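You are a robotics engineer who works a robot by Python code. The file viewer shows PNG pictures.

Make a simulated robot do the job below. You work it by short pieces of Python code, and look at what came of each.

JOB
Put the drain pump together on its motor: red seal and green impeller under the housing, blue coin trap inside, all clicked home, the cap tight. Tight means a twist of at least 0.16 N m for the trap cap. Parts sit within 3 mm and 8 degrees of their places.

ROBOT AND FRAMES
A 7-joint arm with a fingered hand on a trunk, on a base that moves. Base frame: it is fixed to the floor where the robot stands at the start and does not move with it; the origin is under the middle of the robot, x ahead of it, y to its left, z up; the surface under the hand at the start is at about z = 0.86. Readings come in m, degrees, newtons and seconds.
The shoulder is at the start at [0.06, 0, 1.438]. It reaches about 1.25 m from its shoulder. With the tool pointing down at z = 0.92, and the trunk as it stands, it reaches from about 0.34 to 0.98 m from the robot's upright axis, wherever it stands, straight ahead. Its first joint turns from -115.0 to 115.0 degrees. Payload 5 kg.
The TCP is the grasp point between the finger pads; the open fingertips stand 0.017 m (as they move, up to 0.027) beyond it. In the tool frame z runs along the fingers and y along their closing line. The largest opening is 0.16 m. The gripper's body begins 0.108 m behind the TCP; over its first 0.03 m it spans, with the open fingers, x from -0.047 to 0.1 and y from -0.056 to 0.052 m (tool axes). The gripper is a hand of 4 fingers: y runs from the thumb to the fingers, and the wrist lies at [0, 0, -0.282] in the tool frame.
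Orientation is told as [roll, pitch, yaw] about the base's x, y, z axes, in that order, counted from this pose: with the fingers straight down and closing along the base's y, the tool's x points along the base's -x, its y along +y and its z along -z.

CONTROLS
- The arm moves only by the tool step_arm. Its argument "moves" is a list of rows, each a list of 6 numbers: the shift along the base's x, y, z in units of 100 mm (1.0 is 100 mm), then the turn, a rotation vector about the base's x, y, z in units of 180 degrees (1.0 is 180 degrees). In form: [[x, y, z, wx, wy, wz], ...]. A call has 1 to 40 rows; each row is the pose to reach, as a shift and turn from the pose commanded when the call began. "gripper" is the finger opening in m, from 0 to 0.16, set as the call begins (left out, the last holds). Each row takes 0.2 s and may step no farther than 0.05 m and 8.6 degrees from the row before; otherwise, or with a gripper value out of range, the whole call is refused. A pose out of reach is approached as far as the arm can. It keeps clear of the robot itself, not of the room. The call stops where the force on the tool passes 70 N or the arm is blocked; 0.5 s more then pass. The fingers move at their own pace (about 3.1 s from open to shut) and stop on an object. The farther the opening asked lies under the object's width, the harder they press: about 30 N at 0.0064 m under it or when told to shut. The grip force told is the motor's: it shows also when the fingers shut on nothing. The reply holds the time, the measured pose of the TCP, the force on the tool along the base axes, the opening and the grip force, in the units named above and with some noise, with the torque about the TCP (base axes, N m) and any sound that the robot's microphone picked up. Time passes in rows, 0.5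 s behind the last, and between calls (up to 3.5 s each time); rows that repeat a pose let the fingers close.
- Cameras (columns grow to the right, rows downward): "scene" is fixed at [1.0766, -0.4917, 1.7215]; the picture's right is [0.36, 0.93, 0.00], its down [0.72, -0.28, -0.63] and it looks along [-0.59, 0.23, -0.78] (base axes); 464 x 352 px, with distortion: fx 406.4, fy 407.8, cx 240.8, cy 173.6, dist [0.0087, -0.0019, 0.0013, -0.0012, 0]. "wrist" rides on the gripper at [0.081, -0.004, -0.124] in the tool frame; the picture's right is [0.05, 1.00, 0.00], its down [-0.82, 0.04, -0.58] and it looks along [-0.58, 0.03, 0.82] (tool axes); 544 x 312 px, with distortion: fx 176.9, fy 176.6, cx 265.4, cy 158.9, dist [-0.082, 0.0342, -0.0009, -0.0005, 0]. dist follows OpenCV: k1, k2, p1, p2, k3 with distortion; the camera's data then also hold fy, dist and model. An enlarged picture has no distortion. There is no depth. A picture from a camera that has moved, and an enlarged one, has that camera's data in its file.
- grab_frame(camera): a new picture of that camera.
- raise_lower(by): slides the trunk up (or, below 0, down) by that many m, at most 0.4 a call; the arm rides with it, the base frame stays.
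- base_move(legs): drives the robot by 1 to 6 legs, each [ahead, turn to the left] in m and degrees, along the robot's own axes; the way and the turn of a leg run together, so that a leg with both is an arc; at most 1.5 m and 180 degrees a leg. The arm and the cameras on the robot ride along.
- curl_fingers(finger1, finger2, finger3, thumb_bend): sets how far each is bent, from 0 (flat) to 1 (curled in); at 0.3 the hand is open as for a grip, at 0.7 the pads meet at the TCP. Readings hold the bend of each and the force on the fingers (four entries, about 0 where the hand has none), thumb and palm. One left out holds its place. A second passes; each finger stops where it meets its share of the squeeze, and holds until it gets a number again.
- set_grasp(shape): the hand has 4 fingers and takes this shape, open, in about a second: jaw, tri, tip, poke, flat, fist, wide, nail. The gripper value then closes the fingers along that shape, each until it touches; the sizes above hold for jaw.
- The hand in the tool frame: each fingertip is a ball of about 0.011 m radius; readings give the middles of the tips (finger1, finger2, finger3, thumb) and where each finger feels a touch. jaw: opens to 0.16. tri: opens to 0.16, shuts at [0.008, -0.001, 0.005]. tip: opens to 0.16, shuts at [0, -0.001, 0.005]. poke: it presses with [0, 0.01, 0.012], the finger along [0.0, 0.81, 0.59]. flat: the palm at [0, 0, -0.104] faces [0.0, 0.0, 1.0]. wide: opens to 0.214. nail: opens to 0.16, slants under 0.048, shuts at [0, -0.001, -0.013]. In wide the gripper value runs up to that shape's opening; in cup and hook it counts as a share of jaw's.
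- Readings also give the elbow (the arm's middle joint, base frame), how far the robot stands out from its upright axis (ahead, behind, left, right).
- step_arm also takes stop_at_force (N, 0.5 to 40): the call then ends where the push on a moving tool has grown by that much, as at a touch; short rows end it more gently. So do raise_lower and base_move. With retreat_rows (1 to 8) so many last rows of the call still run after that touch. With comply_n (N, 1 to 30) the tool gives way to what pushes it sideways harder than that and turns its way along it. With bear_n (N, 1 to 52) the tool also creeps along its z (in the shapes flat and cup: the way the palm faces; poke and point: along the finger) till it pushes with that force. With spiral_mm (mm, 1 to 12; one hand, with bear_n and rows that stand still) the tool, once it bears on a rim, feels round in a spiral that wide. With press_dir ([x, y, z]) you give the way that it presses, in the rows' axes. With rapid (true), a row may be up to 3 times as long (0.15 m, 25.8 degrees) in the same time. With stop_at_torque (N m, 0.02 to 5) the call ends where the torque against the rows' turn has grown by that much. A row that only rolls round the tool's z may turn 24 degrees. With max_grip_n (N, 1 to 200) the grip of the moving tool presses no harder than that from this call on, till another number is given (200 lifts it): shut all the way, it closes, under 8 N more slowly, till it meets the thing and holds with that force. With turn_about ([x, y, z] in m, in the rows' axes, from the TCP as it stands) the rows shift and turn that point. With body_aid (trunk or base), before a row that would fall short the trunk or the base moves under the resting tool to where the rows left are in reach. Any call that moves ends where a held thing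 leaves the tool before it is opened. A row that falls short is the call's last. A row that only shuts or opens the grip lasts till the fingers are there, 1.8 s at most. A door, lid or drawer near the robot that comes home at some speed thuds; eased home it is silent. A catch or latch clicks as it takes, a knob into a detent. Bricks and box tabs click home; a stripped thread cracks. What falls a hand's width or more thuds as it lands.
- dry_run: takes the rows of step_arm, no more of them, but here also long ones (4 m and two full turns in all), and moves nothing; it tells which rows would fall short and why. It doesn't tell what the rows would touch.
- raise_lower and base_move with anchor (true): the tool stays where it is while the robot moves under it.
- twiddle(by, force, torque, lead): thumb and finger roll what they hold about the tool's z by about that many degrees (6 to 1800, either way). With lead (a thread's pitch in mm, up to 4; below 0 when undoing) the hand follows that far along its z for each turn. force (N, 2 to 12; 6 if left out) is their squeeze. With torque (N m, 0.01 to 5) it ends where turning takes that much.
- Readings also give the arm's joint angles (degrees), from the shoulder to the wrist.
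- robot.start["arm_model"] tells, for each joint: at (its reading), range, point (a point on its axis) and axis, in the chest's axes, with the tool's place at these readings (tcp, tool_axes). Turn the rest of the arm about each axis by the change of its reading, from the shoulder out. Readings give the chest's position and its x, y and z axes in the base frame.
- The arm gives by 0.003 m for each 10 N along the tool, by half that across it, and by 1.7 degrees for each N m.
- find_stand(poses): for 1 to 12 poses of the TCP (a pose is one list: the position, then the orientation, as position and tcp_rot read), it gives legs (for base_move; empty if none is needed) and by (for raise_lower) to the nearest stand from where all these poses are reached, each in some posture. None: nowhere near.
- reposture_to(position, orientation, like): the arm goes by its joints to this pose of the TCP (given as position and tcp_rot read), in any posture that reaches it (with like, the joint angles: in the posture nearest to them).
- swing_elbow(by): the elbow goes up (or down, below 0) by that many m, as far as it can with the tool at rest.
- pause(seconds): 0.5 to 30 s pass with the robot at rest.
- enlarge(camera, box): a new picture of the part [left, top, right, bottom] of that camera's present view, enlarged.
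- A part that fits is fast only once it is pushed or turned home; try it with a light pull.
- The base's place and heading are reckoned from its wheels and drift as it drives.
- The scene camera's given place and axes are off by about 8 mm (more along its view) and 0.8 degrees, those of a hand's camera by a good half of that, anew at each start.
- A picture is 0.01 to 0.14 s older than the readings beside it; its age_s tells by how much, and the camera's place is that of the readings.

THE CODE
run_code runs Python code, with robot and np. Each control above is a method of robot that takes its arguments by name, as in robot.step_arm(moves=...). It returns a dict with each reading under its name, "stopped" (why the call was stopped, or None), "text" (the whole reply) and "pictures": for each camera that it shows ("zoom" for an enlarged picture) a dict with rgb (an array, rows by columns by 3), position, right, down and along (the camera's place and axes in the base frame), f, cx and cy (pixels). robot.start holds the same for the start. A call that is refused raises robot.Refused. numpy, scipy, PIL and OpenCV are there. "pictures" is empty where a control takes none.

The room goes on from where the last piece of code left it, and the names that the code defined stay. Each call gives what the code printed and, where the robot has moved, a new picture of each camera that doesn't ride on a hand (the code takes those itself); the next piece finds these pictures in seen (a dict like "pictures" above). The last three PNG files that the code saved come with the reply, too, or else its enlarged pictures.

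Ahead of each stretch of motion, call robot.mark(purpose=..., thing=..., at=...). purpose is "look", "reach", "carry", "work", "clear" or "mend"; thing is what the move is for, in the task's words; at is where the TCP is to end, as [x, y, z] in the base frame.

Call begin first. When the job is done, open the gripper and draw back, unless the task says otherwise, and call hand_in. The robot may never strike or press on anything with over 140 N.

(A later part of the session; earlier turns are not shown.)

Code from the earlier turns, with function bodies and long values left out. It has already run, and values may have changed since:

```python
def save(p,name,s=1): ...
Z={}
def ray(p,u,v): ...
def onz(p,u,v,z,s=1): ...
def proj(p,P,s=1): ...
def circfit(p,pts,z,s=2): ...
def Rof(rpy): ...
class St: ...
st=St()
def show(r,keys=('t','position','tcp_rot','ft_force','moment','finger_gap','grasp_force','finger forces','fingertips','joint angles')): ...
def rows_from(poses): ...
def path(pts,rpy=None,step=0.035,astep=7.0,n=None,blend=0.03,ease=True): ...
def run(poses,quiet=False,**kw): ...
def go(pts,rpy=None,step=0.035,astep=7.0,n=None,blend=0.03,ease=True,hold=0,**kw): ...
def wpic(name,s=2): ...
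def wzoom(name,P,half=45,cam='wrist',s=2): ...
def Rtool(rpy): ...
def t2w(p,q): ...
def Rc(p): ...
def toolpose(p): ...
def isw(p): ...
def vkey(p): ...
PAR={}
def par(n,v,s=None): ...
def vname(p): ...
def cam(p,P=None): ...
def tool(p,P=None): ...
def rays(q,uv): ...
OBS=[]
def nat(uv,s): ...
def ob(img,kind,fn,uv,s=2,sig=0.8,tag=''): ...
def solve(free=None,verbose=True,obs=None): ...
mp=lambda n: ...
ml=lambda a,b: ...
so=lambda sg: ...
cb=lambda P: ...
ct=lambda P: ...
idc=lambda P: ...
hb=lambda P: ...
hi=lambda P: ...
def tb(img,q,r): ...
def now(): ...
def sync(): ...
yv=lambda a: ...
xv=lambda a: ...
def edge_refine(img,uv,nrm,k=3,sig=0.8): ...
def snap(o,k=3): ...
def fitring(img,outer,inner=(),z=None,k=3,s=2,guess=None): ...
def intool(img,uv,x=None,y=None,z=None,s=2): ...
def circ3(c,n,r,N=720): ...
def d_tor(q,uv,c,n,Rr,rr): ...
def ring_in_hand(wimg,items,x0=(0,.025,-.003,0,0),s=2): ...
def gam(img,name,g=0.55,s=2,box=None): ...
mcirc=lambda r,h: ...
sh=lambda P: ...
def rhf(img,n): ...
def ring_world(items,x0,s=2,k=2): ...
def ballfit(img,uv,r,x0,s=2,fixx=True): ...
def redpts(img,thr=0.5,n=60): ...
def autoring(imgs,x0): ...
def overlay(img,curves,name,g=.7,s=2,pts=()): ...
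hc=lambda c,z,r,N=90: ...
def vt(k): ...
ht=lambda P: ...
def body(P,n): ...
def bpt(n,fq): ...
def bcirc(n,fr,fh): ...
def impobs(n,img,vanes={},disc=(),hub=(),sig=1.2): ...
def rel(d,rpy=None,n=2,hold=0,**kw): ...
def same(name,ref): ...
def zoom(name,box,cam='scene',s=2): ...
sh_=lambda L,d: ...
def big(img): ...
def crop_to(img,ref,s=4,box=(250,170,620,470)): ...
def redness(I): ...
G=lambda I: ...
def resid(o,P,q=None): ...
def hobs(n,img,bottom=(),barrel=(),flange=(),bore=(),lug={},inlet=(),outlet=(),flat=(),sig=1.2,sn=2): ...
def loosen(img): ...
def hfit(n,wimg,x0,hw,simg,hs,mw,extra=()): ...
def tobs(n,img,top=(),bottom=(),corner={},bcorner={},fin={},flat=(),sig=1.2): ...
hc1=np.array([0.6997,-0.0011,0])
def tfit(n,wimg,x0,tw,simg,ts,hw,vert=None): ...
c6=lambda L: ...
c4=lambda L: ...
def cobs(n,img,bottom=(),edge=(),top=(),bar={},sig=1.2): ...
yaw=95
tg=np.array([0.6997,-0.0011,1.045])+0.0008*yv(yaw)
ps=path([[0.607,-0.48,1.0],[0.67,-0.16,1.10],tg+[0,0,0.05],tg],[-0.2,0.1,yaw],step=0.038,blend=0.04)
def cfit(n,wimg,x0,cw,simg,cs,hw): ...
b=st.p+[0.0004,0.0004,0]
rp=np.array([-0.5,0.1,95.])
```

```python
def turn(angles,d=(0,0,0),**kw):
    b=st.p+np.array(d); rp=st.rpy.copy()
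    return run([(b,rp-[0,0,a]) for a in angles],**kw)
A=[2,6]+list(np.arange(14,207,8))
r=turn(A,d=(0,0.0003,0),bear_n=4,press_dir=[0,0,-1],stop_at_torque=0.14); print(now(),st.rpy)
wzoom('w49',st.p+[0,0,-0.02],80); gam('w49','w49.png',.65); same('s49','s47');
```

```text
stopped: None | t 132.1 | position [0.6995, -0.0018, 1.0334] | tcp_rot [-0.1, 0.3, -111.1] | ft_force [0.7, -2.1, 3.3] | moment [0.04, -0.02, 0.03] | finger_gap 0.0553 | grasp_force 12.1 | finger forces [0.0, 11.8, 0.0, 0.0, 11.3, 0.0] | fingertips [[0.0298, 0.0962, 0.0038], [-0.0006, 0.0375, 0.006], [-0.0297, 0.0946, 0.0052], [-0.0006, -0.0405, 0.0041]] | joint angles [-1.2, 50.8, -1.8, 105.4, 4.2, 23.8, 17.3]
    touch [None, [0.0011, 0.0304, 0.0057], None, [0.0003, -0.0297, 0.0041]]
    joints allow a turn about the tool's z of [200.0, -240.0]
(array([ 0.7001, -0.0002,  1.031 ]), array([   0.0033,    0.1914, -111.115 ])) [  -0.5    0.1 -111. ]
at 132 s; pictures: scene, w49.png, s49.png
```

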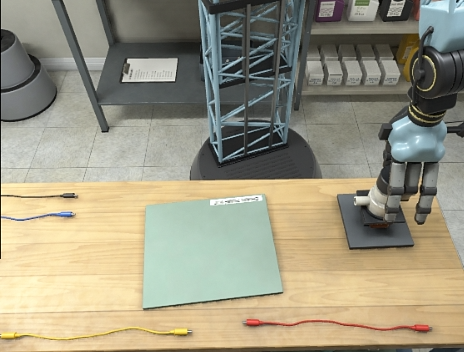

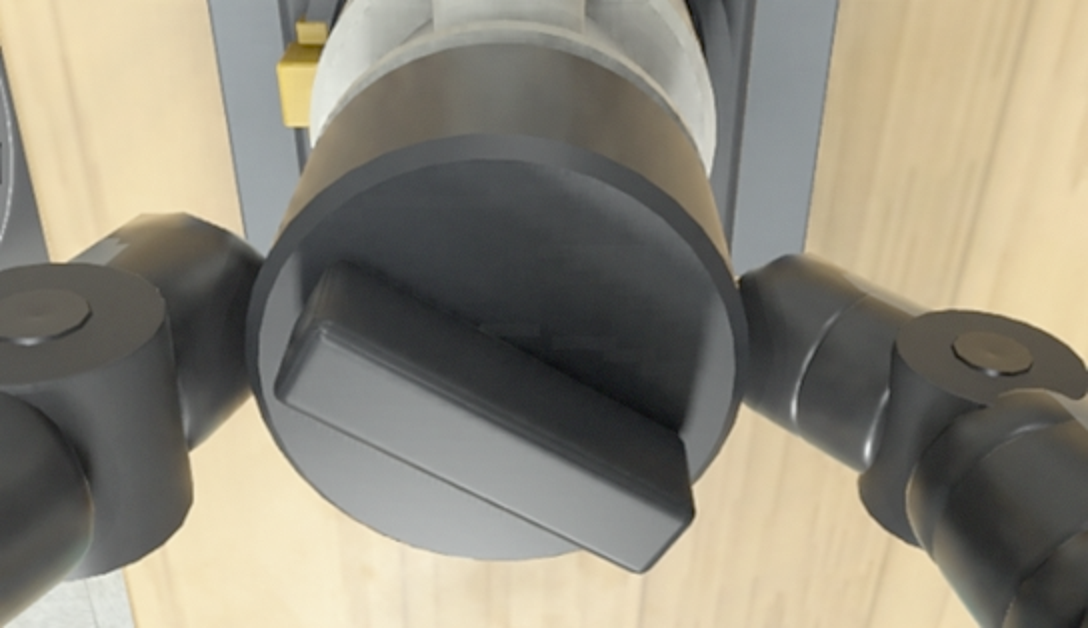

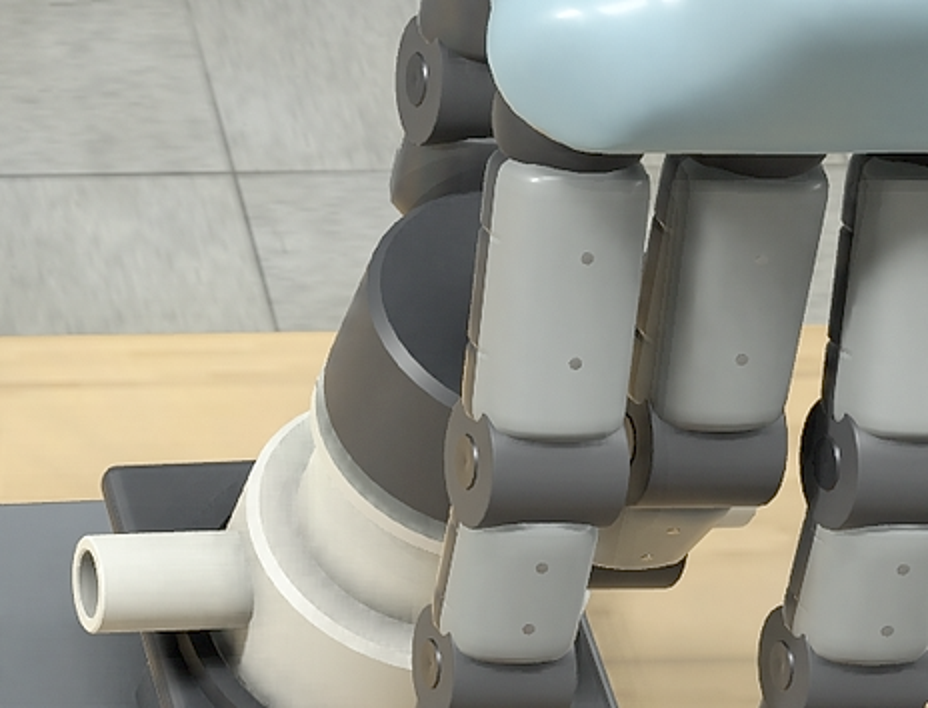

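```python
A=[2]+list(np.arange(7,188,5))
r=turn(A,d=(0,-0.0003,0),bear_n=4,press_dir=[0,0,-1],stop_at_torque=0.12); print(now(),st.rpy)
same('w50','w49'); same('s50','s47');
```

```text
stopped: None | t 140.0 | position [0.7003, 0.001, 1.0293] | tcp_rot [0.0, 0.1, 62.3] | ft_force [2.2, 0.9, 1.5] | moment [0.01, 0.03, 0.03] | finger_gap 0.0551 | grasp_force 12.3 | finger forces [0.0, 10.5, 0.0, 0.0, 13.0, 0.0] | fingertips [[0.0297, 0.0949, 0.0052], [-0.0006, 0.0375, 0.006], [-0.0297, 0.0946, 0.0052], [-0.0006, -0.0405, 0.0041]] | joint angles [-30.0, 60.2, -39.7, 105.2, 61.1, 39.2, 160.7]
    touch [None, [0.0017, 0.03, 0.0064], None, [-0.0005, -0.0297, 0.0038]]
    joints allow a turn about the tool's z of [20.0, -360.0]
(array([ 0.6994, -0.001 ,  1.03  ]), array([ 0.073 ,  0.0326, 62.2086])) [  -0.5    0.1 -298. ]
at 140 s; pictures: scene, w50.png, s50.png
```

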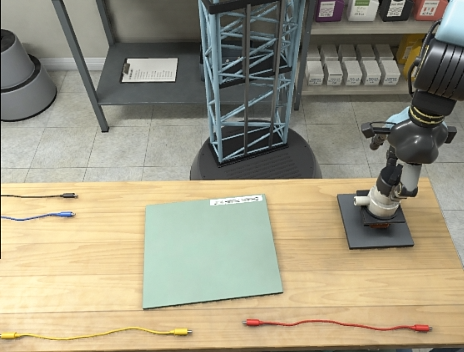

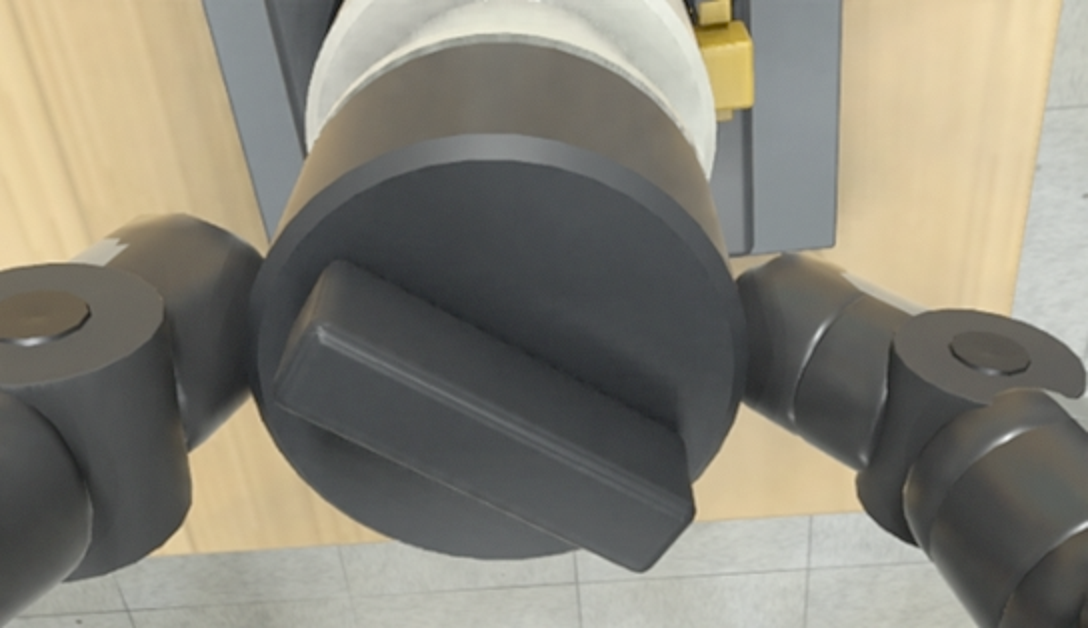

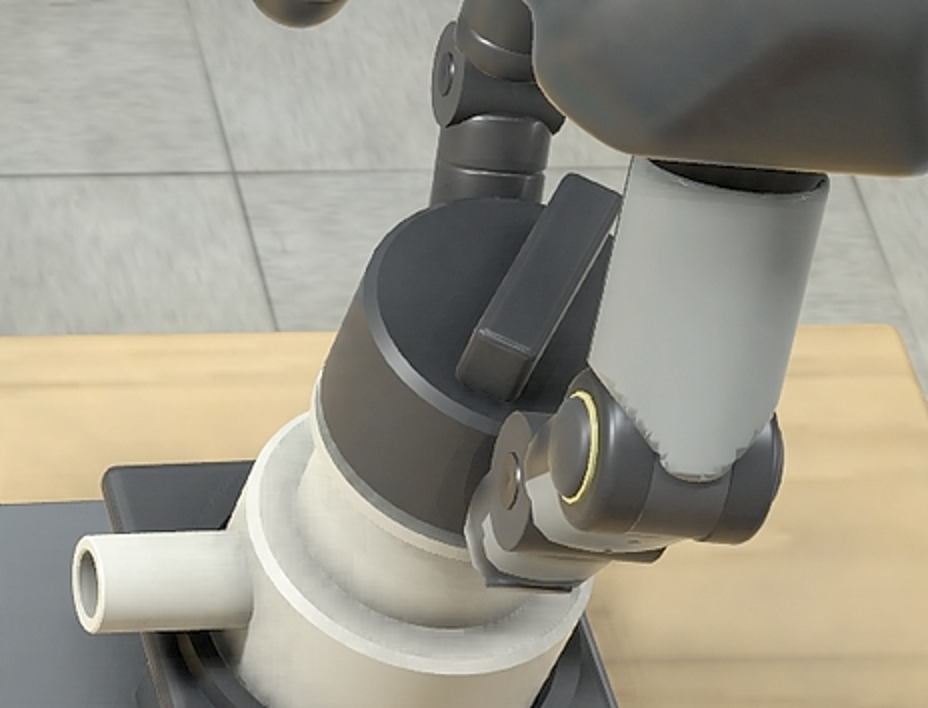

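```python
def capheight(img,bottom,edge,top,bar={},yaw0=0):
    n0=len(OBS); n='C'+img; par(n,[PAR['H1'][0],PAR['H1'][1],1.005,0,0,np.radians(yaw0)],[.0003,.0003,.02,.002,.002,.3])
    N=cobs(n,img,bottom=bottom,edge=edge,top=top,bar=bar,sig=1); solve(free=[n],obs=OBS[n0:],verbose=False)
    for o in N:
        if o['kind']!='pt': snap(o,1.5)
    solve(free=[n],obs=OBS[n0:],verbose=False); print(img,PAR[n][:3]-PAR['H1'][:3],np.degrees(PAR[n][3:]),'gap to flange',PAR[n][2]-PAR['H1'][2]-PAR['hb'][3])
capheight('s48',[(326,372),(350,443),(430,503),(510,528),(570,524)],[(370,281),(400,356),(480,413),(570,433)],[(383,276),(410,341),(480,396),(570,416),(694,337),(430,195)],{(1,-1):(560,154),(1,1):(514,154),(-1,1):(557,345),(-1,-1):(604,346)},155)
capheight('s50',[(322,383),(346,454),(426,514),(460,528)],[(365,293),(395,368),(475,424)],[(378,288),(405,353),(475,407),(425,207)],{(1,1):(571,177),(-1,1):(482,333),(-1,-1):(527,350)},122)
```

```text
s48 [ 0.0001 -0.      0.0799] [  0.001    0.0064 155.8554] gap to flange 0.008463380579929514
s50 [-0.0002 -0.0001  0.0762] [  0.0138  -0.0098 124.7347] gap to flange 0.0048063228016271276
at 140 s; pictures: none, as the robot has not moved
```

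```python
b=st.p.copy(); rp=st.rpy.copy()
A=[0,0,4,16]+list(np.arange(36,377,20))+[390,396]
ps=[(b+[0,0,min(a,100)/100*0.001],rp+[0,0,a]) for a in A]
try:
    print(robot.dry_run(moves=rows_from(ps))['text'])
    r=run(ps,gripper=0.074)
except robot.Refused as e: print('refused',e)
print(now(),st.rpy)
wzoom('w51',hc1+[0,0,1.02]-0.005*xv(98),80); gam('w51','w51.png',.65); same('s51','s47');
```

```text
every row is in reach
fingertips at the last pose, as now bent (base frame): [[0.61, -0.043, 1.024], [0.662, -0.006, 1.023], [0.601, 0.016, 1.024], [0.739, 0.006, 1.026]]
stopped: None | t 146.7 | position [0.6994, -0.001, 1.0286] | tcp_rot [-0.3, 0.2, 98.3] | ft_force [0.4, -1.0, -0.1] | moment [0.01, 0.01, 0.0] | finger_gap 0.0739 | grasp_force 0.2 | finger forces [0.0, 0.0, 0.1, 0.1, 0.0, 0.0] | fingertips [[0.0295, 0.1232, -0.0121], [0.0006, 0.0474, 0.0058], [-0.0303, 0.1241, -0.0154], [0.0004, -0.0501, 0.004]] | joint angles [30.0, 60.1, 39.8, 105.7, -62.3, 39.0, -140.1]
    joints allow a turn about the tool's z of [360.0, -40.0]
(array([ 0.7005, -0.0005,  1.0292]), array([-0.2757,  0.1496, 98.3571])) [-0.5  0.1 98. ]
at 147 s; pictures: scene, w51.png, s51.png
```

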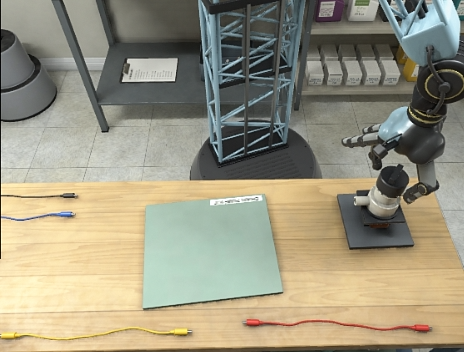

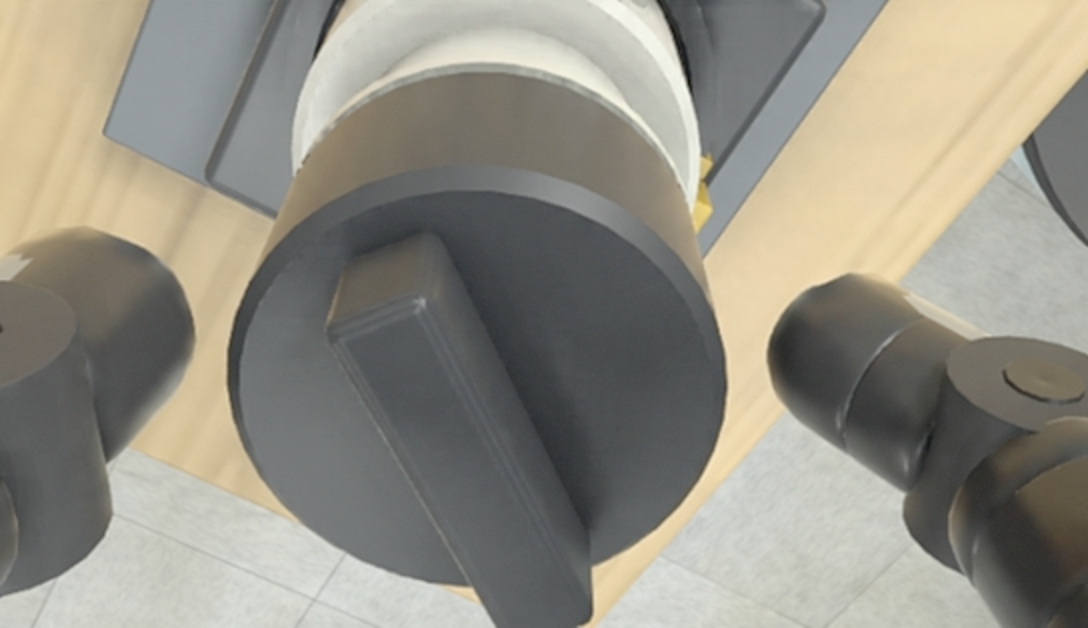

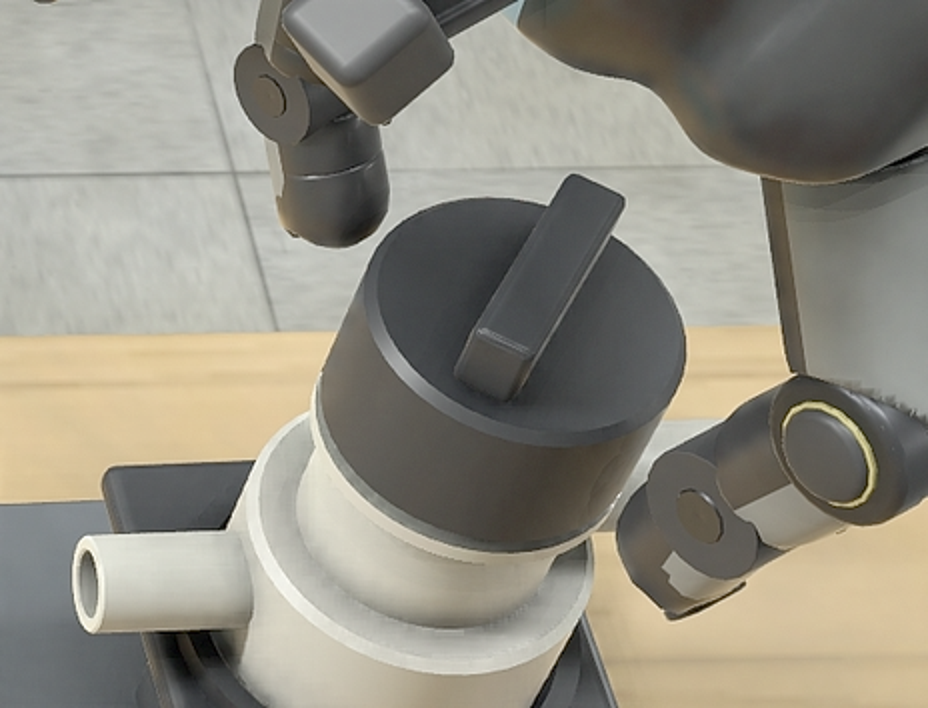

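```python
r=run([(st.p.copy(),st.rpy)]*3,gripper=0.04,max_grip_n=12)
A=[2]+list(np.arange(7,198,5))
r=turn(A,bear_n=4,press_dir=[0,0,-1],stop_at_torque=0.12); print(now(),st.rpy)
same('w52','w49'); same('s52','s47');
```

```text
stopped: None | t 148.4 | position [0.7, -0.0014, 1.029] | tcp_rot [-0.3, 0.3, 98.2] | ft_force [0.2, -1.1, -0.1] | moment [0.02, -0.04, 0.03] | finger_gap 0.0542 | grasp_force 11.9 | finger forces [0.0, 10.8, 0.1, 0.0, 11.1, 0.0] | fingertips [[0.0294, 0.1051, 0.0001], [-0.0006, 0.0369, 0.0062], [-0.0303, 0.1045, 0.001], [0.0005, -0.0399, 0.0038]] | joint angles [29.9, 60.1, 39.7, 105.7, -62.3, 39.0, -139.9]
    mean force [0.19, 0.18, 0.09]
    touch [None, [-0.0013, 0.0298, 0.0062], None, [0.0024, -0.0304, 0.0044]]
    joints allow a turn about the tool's z of [360.0, -40.0]
stopped: None | t 156.8 | position [0.6998, 0.0014, 1.0256] | tcp_rot [-0.1, 0.3, -98.9] | ft_force [1.4, -0.5, 5.4] | moment [-0.03, -0.01, 0.04] | finger_gap 0.0542 | grasp_force 11.9 | finger forces [0.0, 12.4, 0.1, 0.0, 10.9, 0.0] | fingertips [[0.0298, 0.0954, 0.0051], [-0.0006, 0.0369, 0.0062], [-0.03, 0.0948, 0.005], [-0.0001, -0.039, 0.0038]] | joint angles [-0.2, 51.4, -0.4, 105.2, 1.1, 23.4, 7.9]
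    touch [None, [-0.0003, 0.0302, 0.0057], None, [0.0017, -0.0294, 0.0036]]
    joints allow a turn about the tool's z of [220.0, -230.0]
(array([0.7004, 0.0004, 1.0262]), array([  0.07  ,   0.0289, -99.0135])) [ -0.5   0.1 -99. ]
at 157 s; pictures: scene, w52.png, s52.png
```

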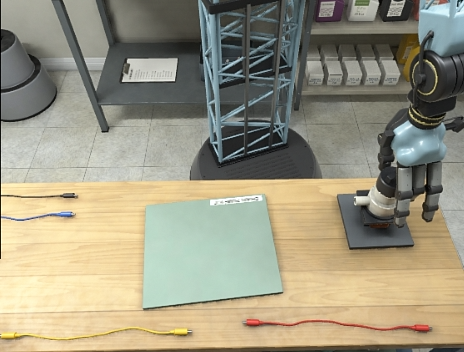

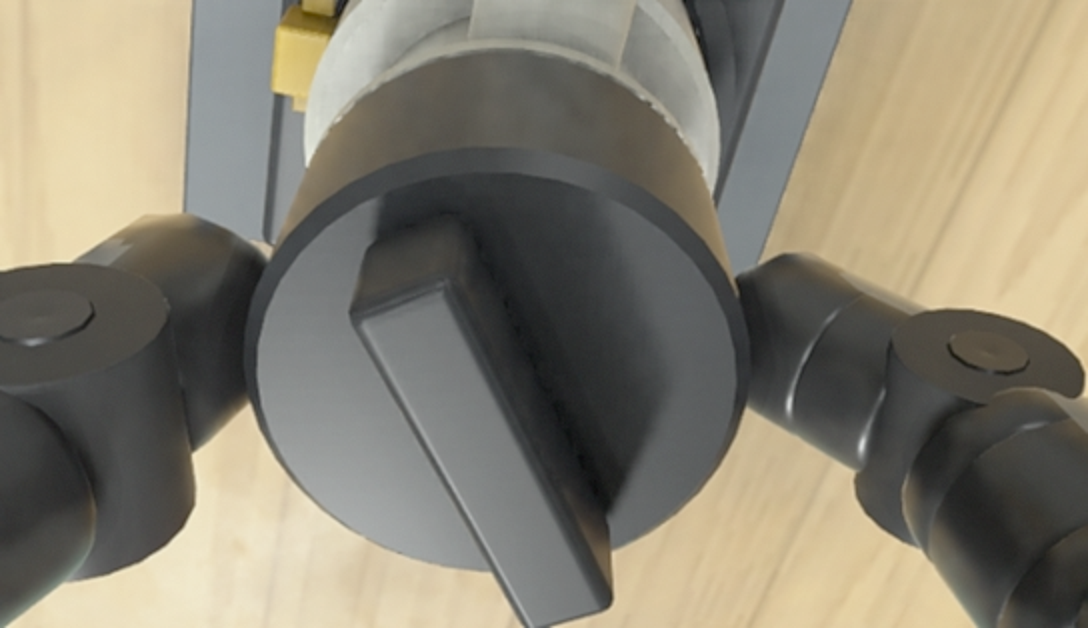

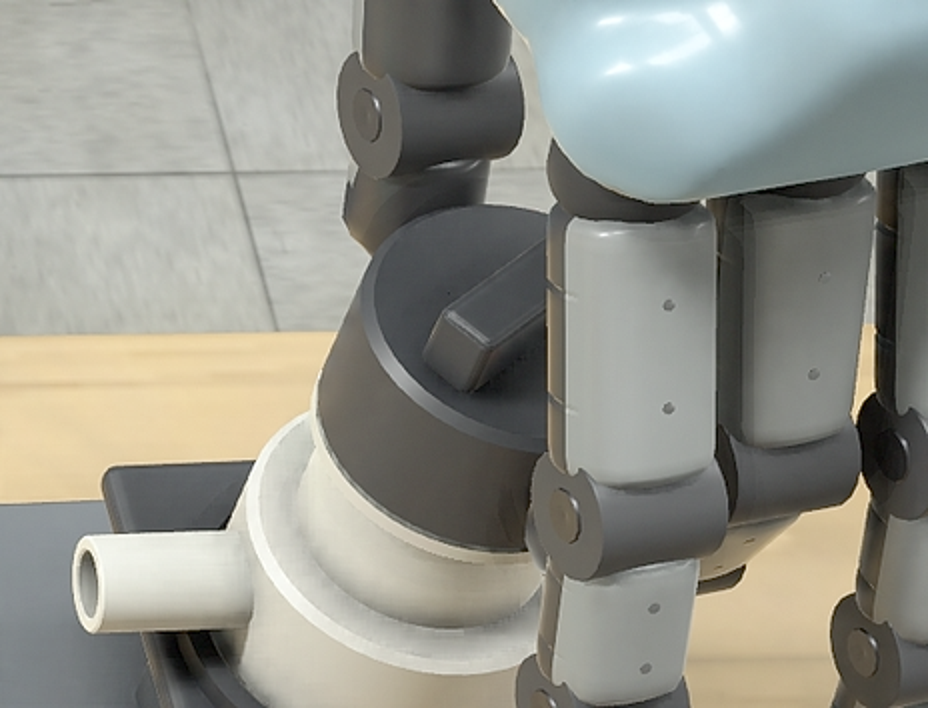

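```python
A=[2]+list(np.arange(6,159,4))
r=turn(A,bear_n=4,press_dir=[0,0,-1],stop_at_torque=0.12); print(now(),st.rpy)
same('w53','w49'); same('s53','s47');
```

```text
stopped: stopped in row 31: the torque grew by the amount asked; the commanded pose is now the measured one | t 163.6 | position [0.6999, 0.0004, 1.025] | tcp_rot [0.0, 0.3, 143.3] | ft_force [-0.3, 0.0, 0.5] | moment [-0.03, 0.03, -0.08] | finger_gap 0.0542 | grasp_force 11.8 | finger forces [0.0, 10.9, 0.0, 0.0, 11.5, 0.1] | fingertips [[0.0298, 0.0954, 0.0051], [-0.0006, 0.0369, 0.0062], [-0.03, 0.0948, 0.005], [-0.0001, -0.039, 0.0038]] | joint angles [-19.3, 54.9, -24.9, 105.4, 43.9, 29.6, 91.2]
    touch [None, [-0.0014, 0.0289, 0.0061], None, [0.002, -0.0297, 0.0041]]
    joints allow a turn about the tool's z of [100.0, -350.0]
    stopped in row 31 the torque grew by the amount asked; the commanded pose is now the measured one
(array([ 0.7007, -0.0011,  1.0245]), array([  0.1188,   0.2327, 143.1642])) [  -0.5    0.1 -216.7]
at 164 s; pictures: scene, w53.png, s53.png
```

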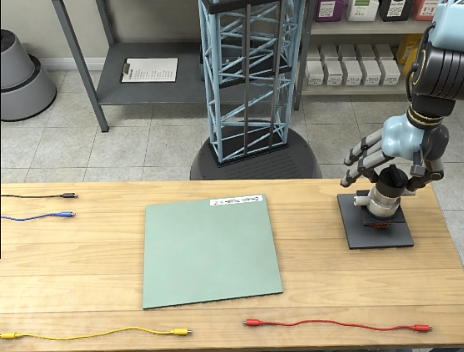

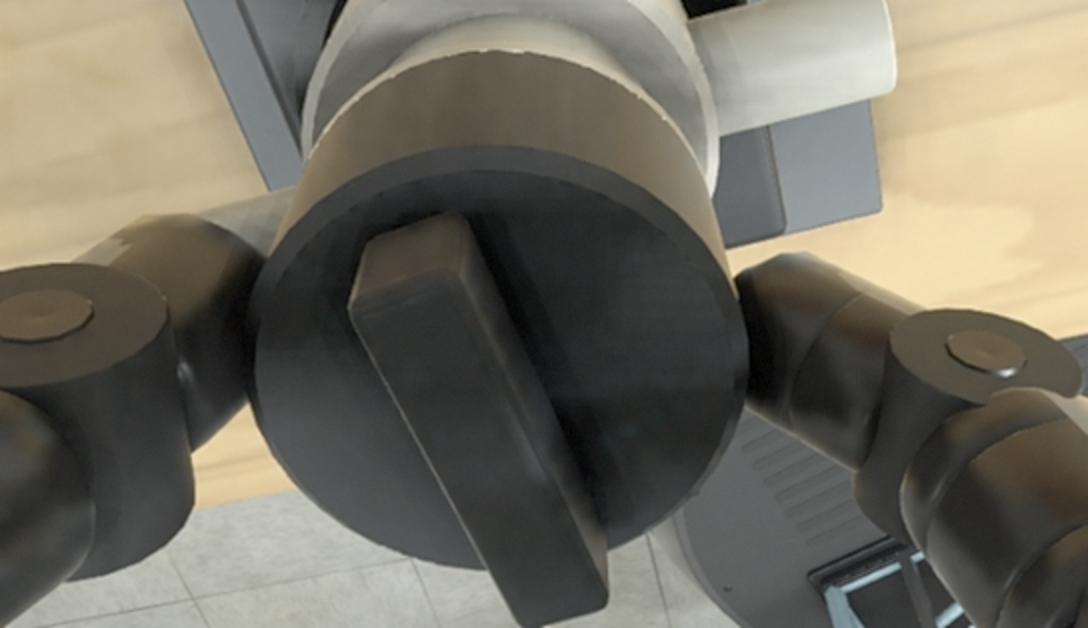

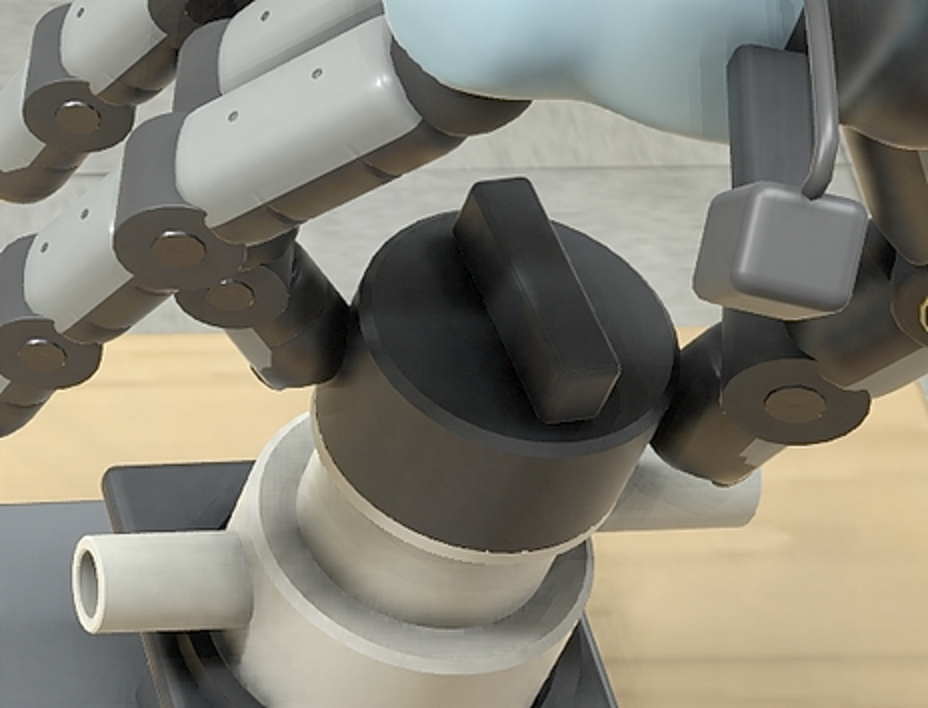

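```python
for i in range(8):
    r=turn([0.75,1.5,1.5],quiet=True,bear_n=3,press_dir=[0,0,-1])
    print(i,r['stopped'],r['tcp_rot'],r['moment'],r['ft_force'],r.get('heard'),r['finger forces'])
    if r['moment'][2]>=0.22 or r['stopped'] or r.get('heard'): break
print(now(),st.rpy)
same('w54','w49'); same('s54','s47');
```

```text
0 None [0.0, 0.4, 142.3] [-0.05, 0.0, 0.17] [0.0, -0.8, 3.6] None [0.0, 12.4, 0.0, 0.0, 12.1, 0.0]
1 None [0.1, 0.5, 141.0] [-0.01, 0.02, 0.24] [-0.1, -0.8, 3.7] None [0.0, 13.0, 0.0, 0.1, 12.3, 0.0]
(array([ 0.7005, -0.001 ,  1.0236]), array([  0.1457,   0.3669, 140.9324])) [  -0.5    0.1 -219.7]
at 165 s; pictures: scene, w54.png, s54.png
```

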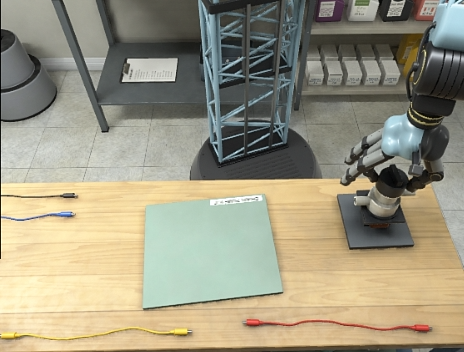

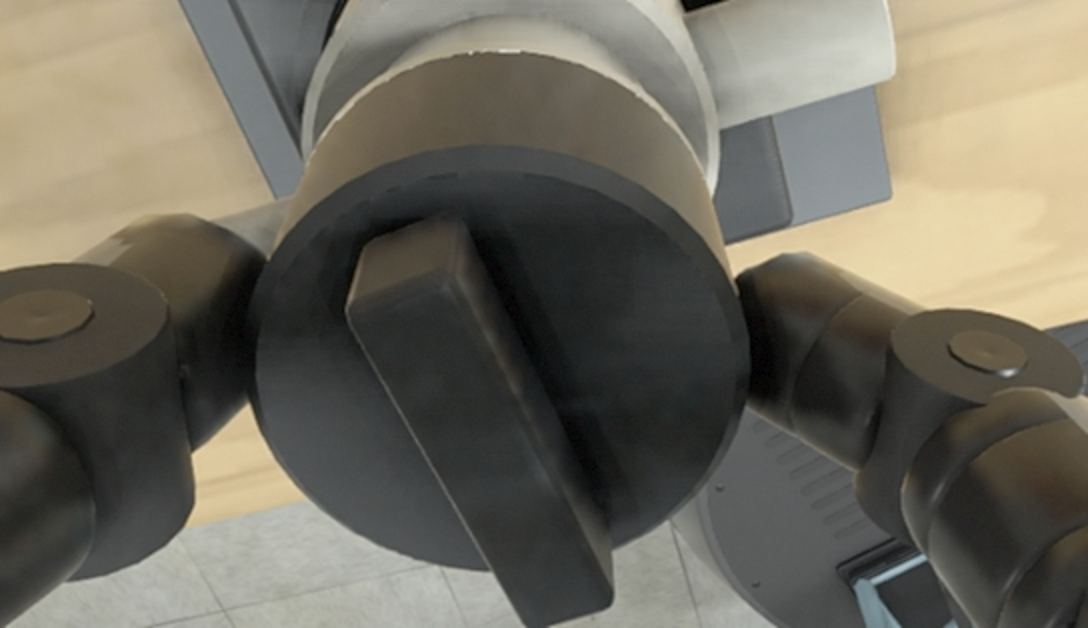

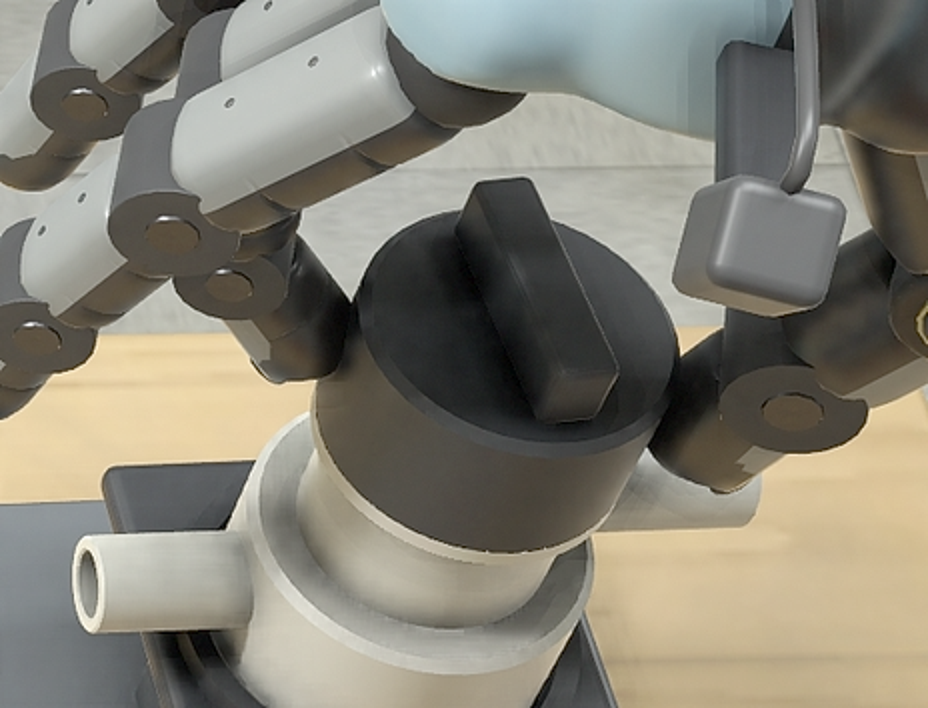

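```python
r=turn([0.6,1.2,1.2,1.2],bear_n=3,press_dir=[0,0,-1]); print(now(),st.rpy)
same('w55','w49'); same('s55','s47');
```

```text
stopped: None | t 166.2 | position [0.7, 0.0006, 1.0248] | tcp_rot [0.0, 0.5, 139.7] | ft_force [0.0, -0.5, 2.5] | moment [0.0, 0.01, 0.26] | finger_gap 0.0541 | grasp_force 12.1 | finger forces [0.1, 12.8, 0.0, 0.1, 12.0, 0.1] | fingertips [[0.0298, 0.0954, 0.0051], [-0.0006, 0.0369, 0.0062], [-0.03, 0.0948, 0.005], [-0.0001, -0.039, 0.0038]] | joint angles [-20.1, 55.2, -25.8, 105.3, 44.9, 29.9, 94.2]
    mean force [-0.37, -0.66, 2.23]
    touch [None, [-0.0009, 0.0299, 0.0061], None, [0.0014, -0.0305, 0.0039]]
    joints allow a turn about the tool's z of [90.0, -360.0]
(array([ 0.7014, -0.0002,  1.0237]), array([  0.2206,   0.3407, 139.6753])) [  -0.5    0.1 -220.9]
at 166 s; pictures: scene, w55.png, s55.png
```

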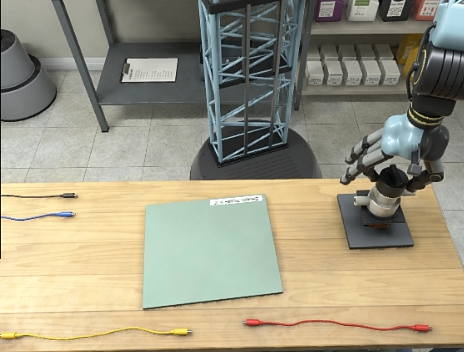

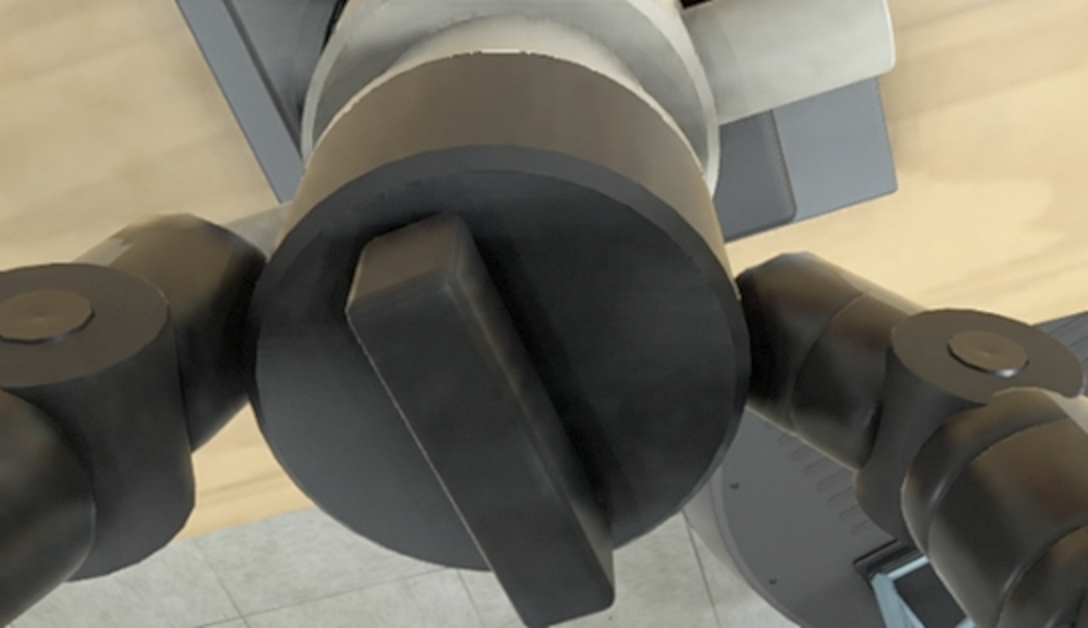

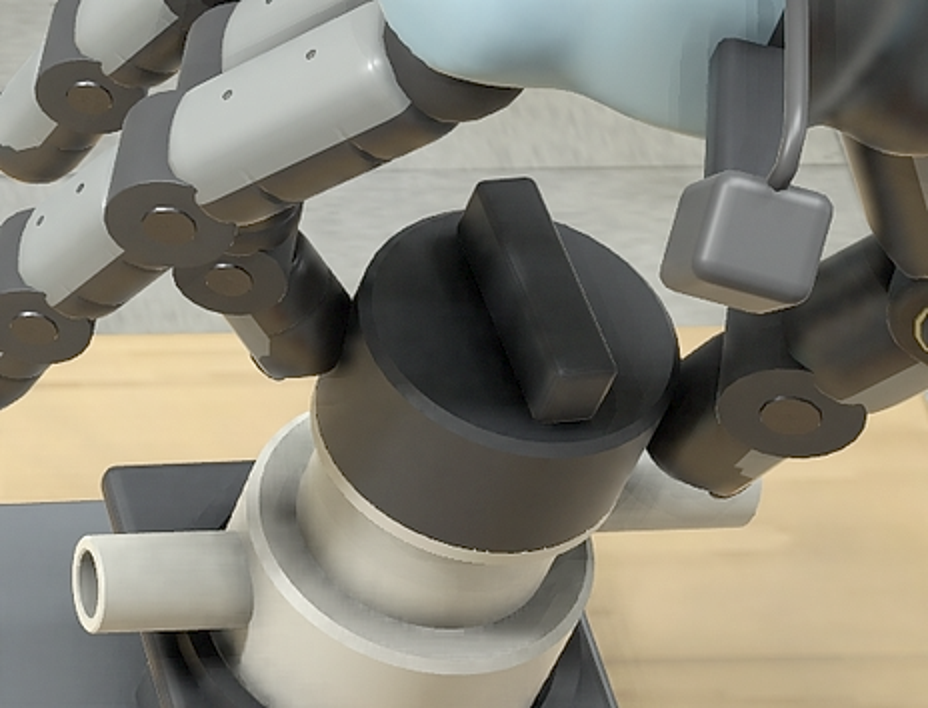

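```python
robot.mark(purpose='clear',thing='trap cap',at=[0.69,0.0,1.17])
b=st.p.copy()
ps=[(b,st.rpy.copy())]*3+path([b+[0,0,0.08],b+[-0.01,0,0.15]],step=0.035)
r=run(ps,gripper=0.10); print(now())
zoom('sfin',[345,155,432,226]); gam('sfin','sfin.png',.75)
wzoom('wfin',hc1+[0,0,0.99],55); gam('wfin','wfin.png',.75)
save(robot.grab_frame(camera='scene')['pictures']['scene'],'scene_end.png',3)
```

```text
stopped: None | t 169.8 | position [0.6921, -0.0012, 1.174] | tcp_rot [0.0, 0.4, 139.1] | ft_force [0.2, -0.2, 1.1] | moment [-0.03, 0.03, 0.02] | finger_gap 0.0997 | grasp_force 0.1 | finger forces [0.1, 0.0, 0.1, 0.0, 0.0, 0.1] | fingertips [[0.0295, 0.1246, -0.0152], [0.0003, 0.0604, 0.0071], [-0.0297, 0.125, -0.0151], [-0.0003, -0.0615, 0.0038]] | joint angles [-27.1, 42.1, -35.4, 108.9, 36.4, 40.3, 100.9]
    joints allow a turn about the tool's z of [90.0, -350.0]
(array([ 0.6907, -0.0022,  1.1745]), array([  0.1033,   0.3348, 139.114 ]))
at 170 s; pictures: scene, sfin.png, wfin.png, scene_end.png
```

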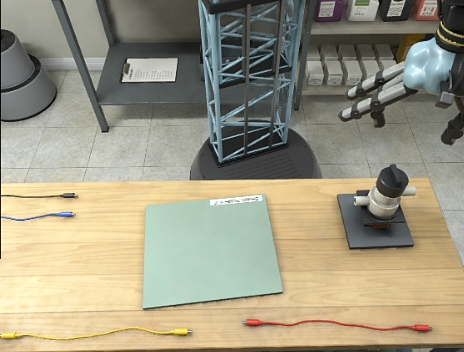

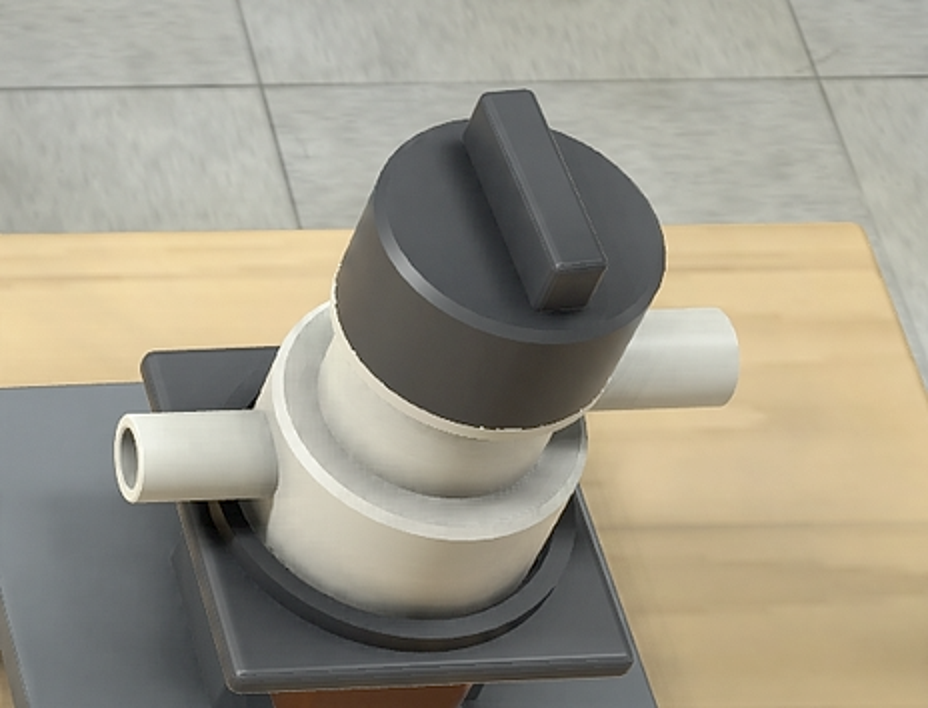

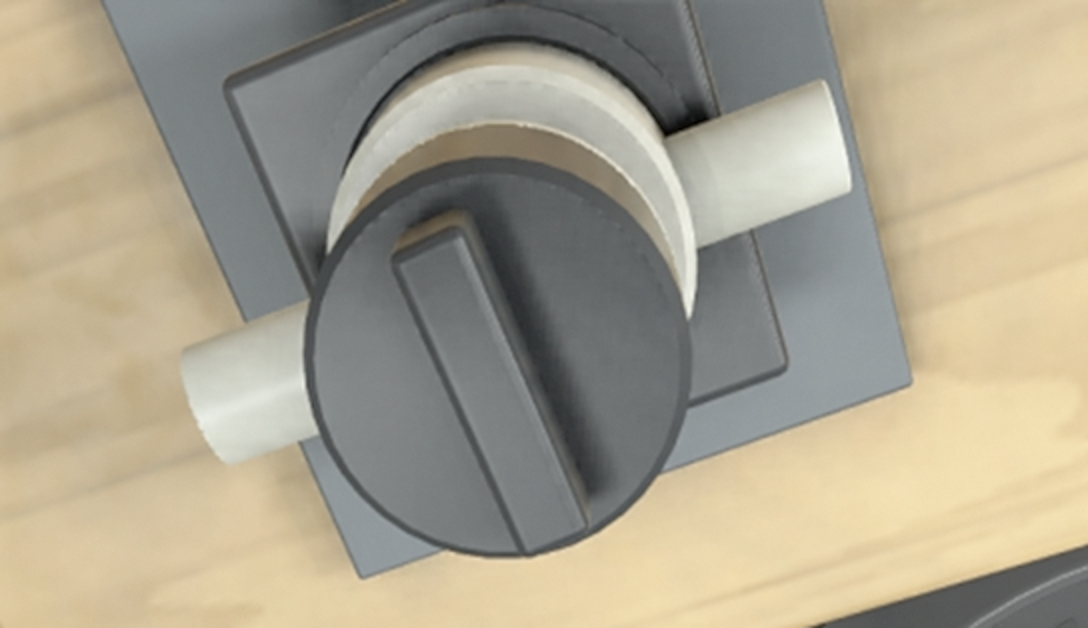

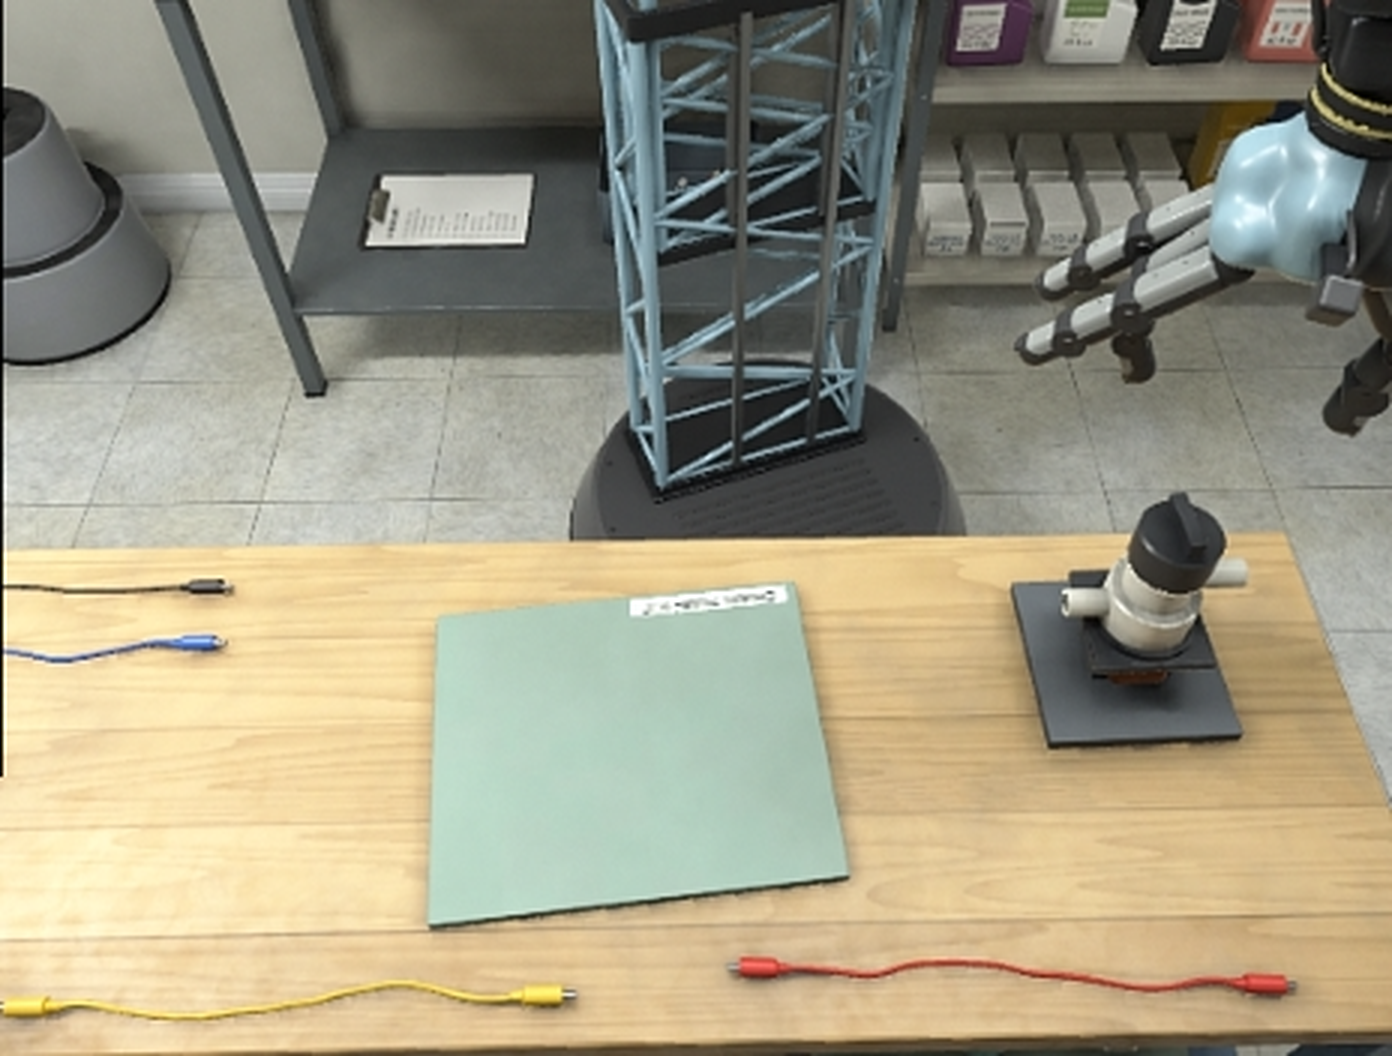

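Request:
hand_in()

```text
Handed in.
```

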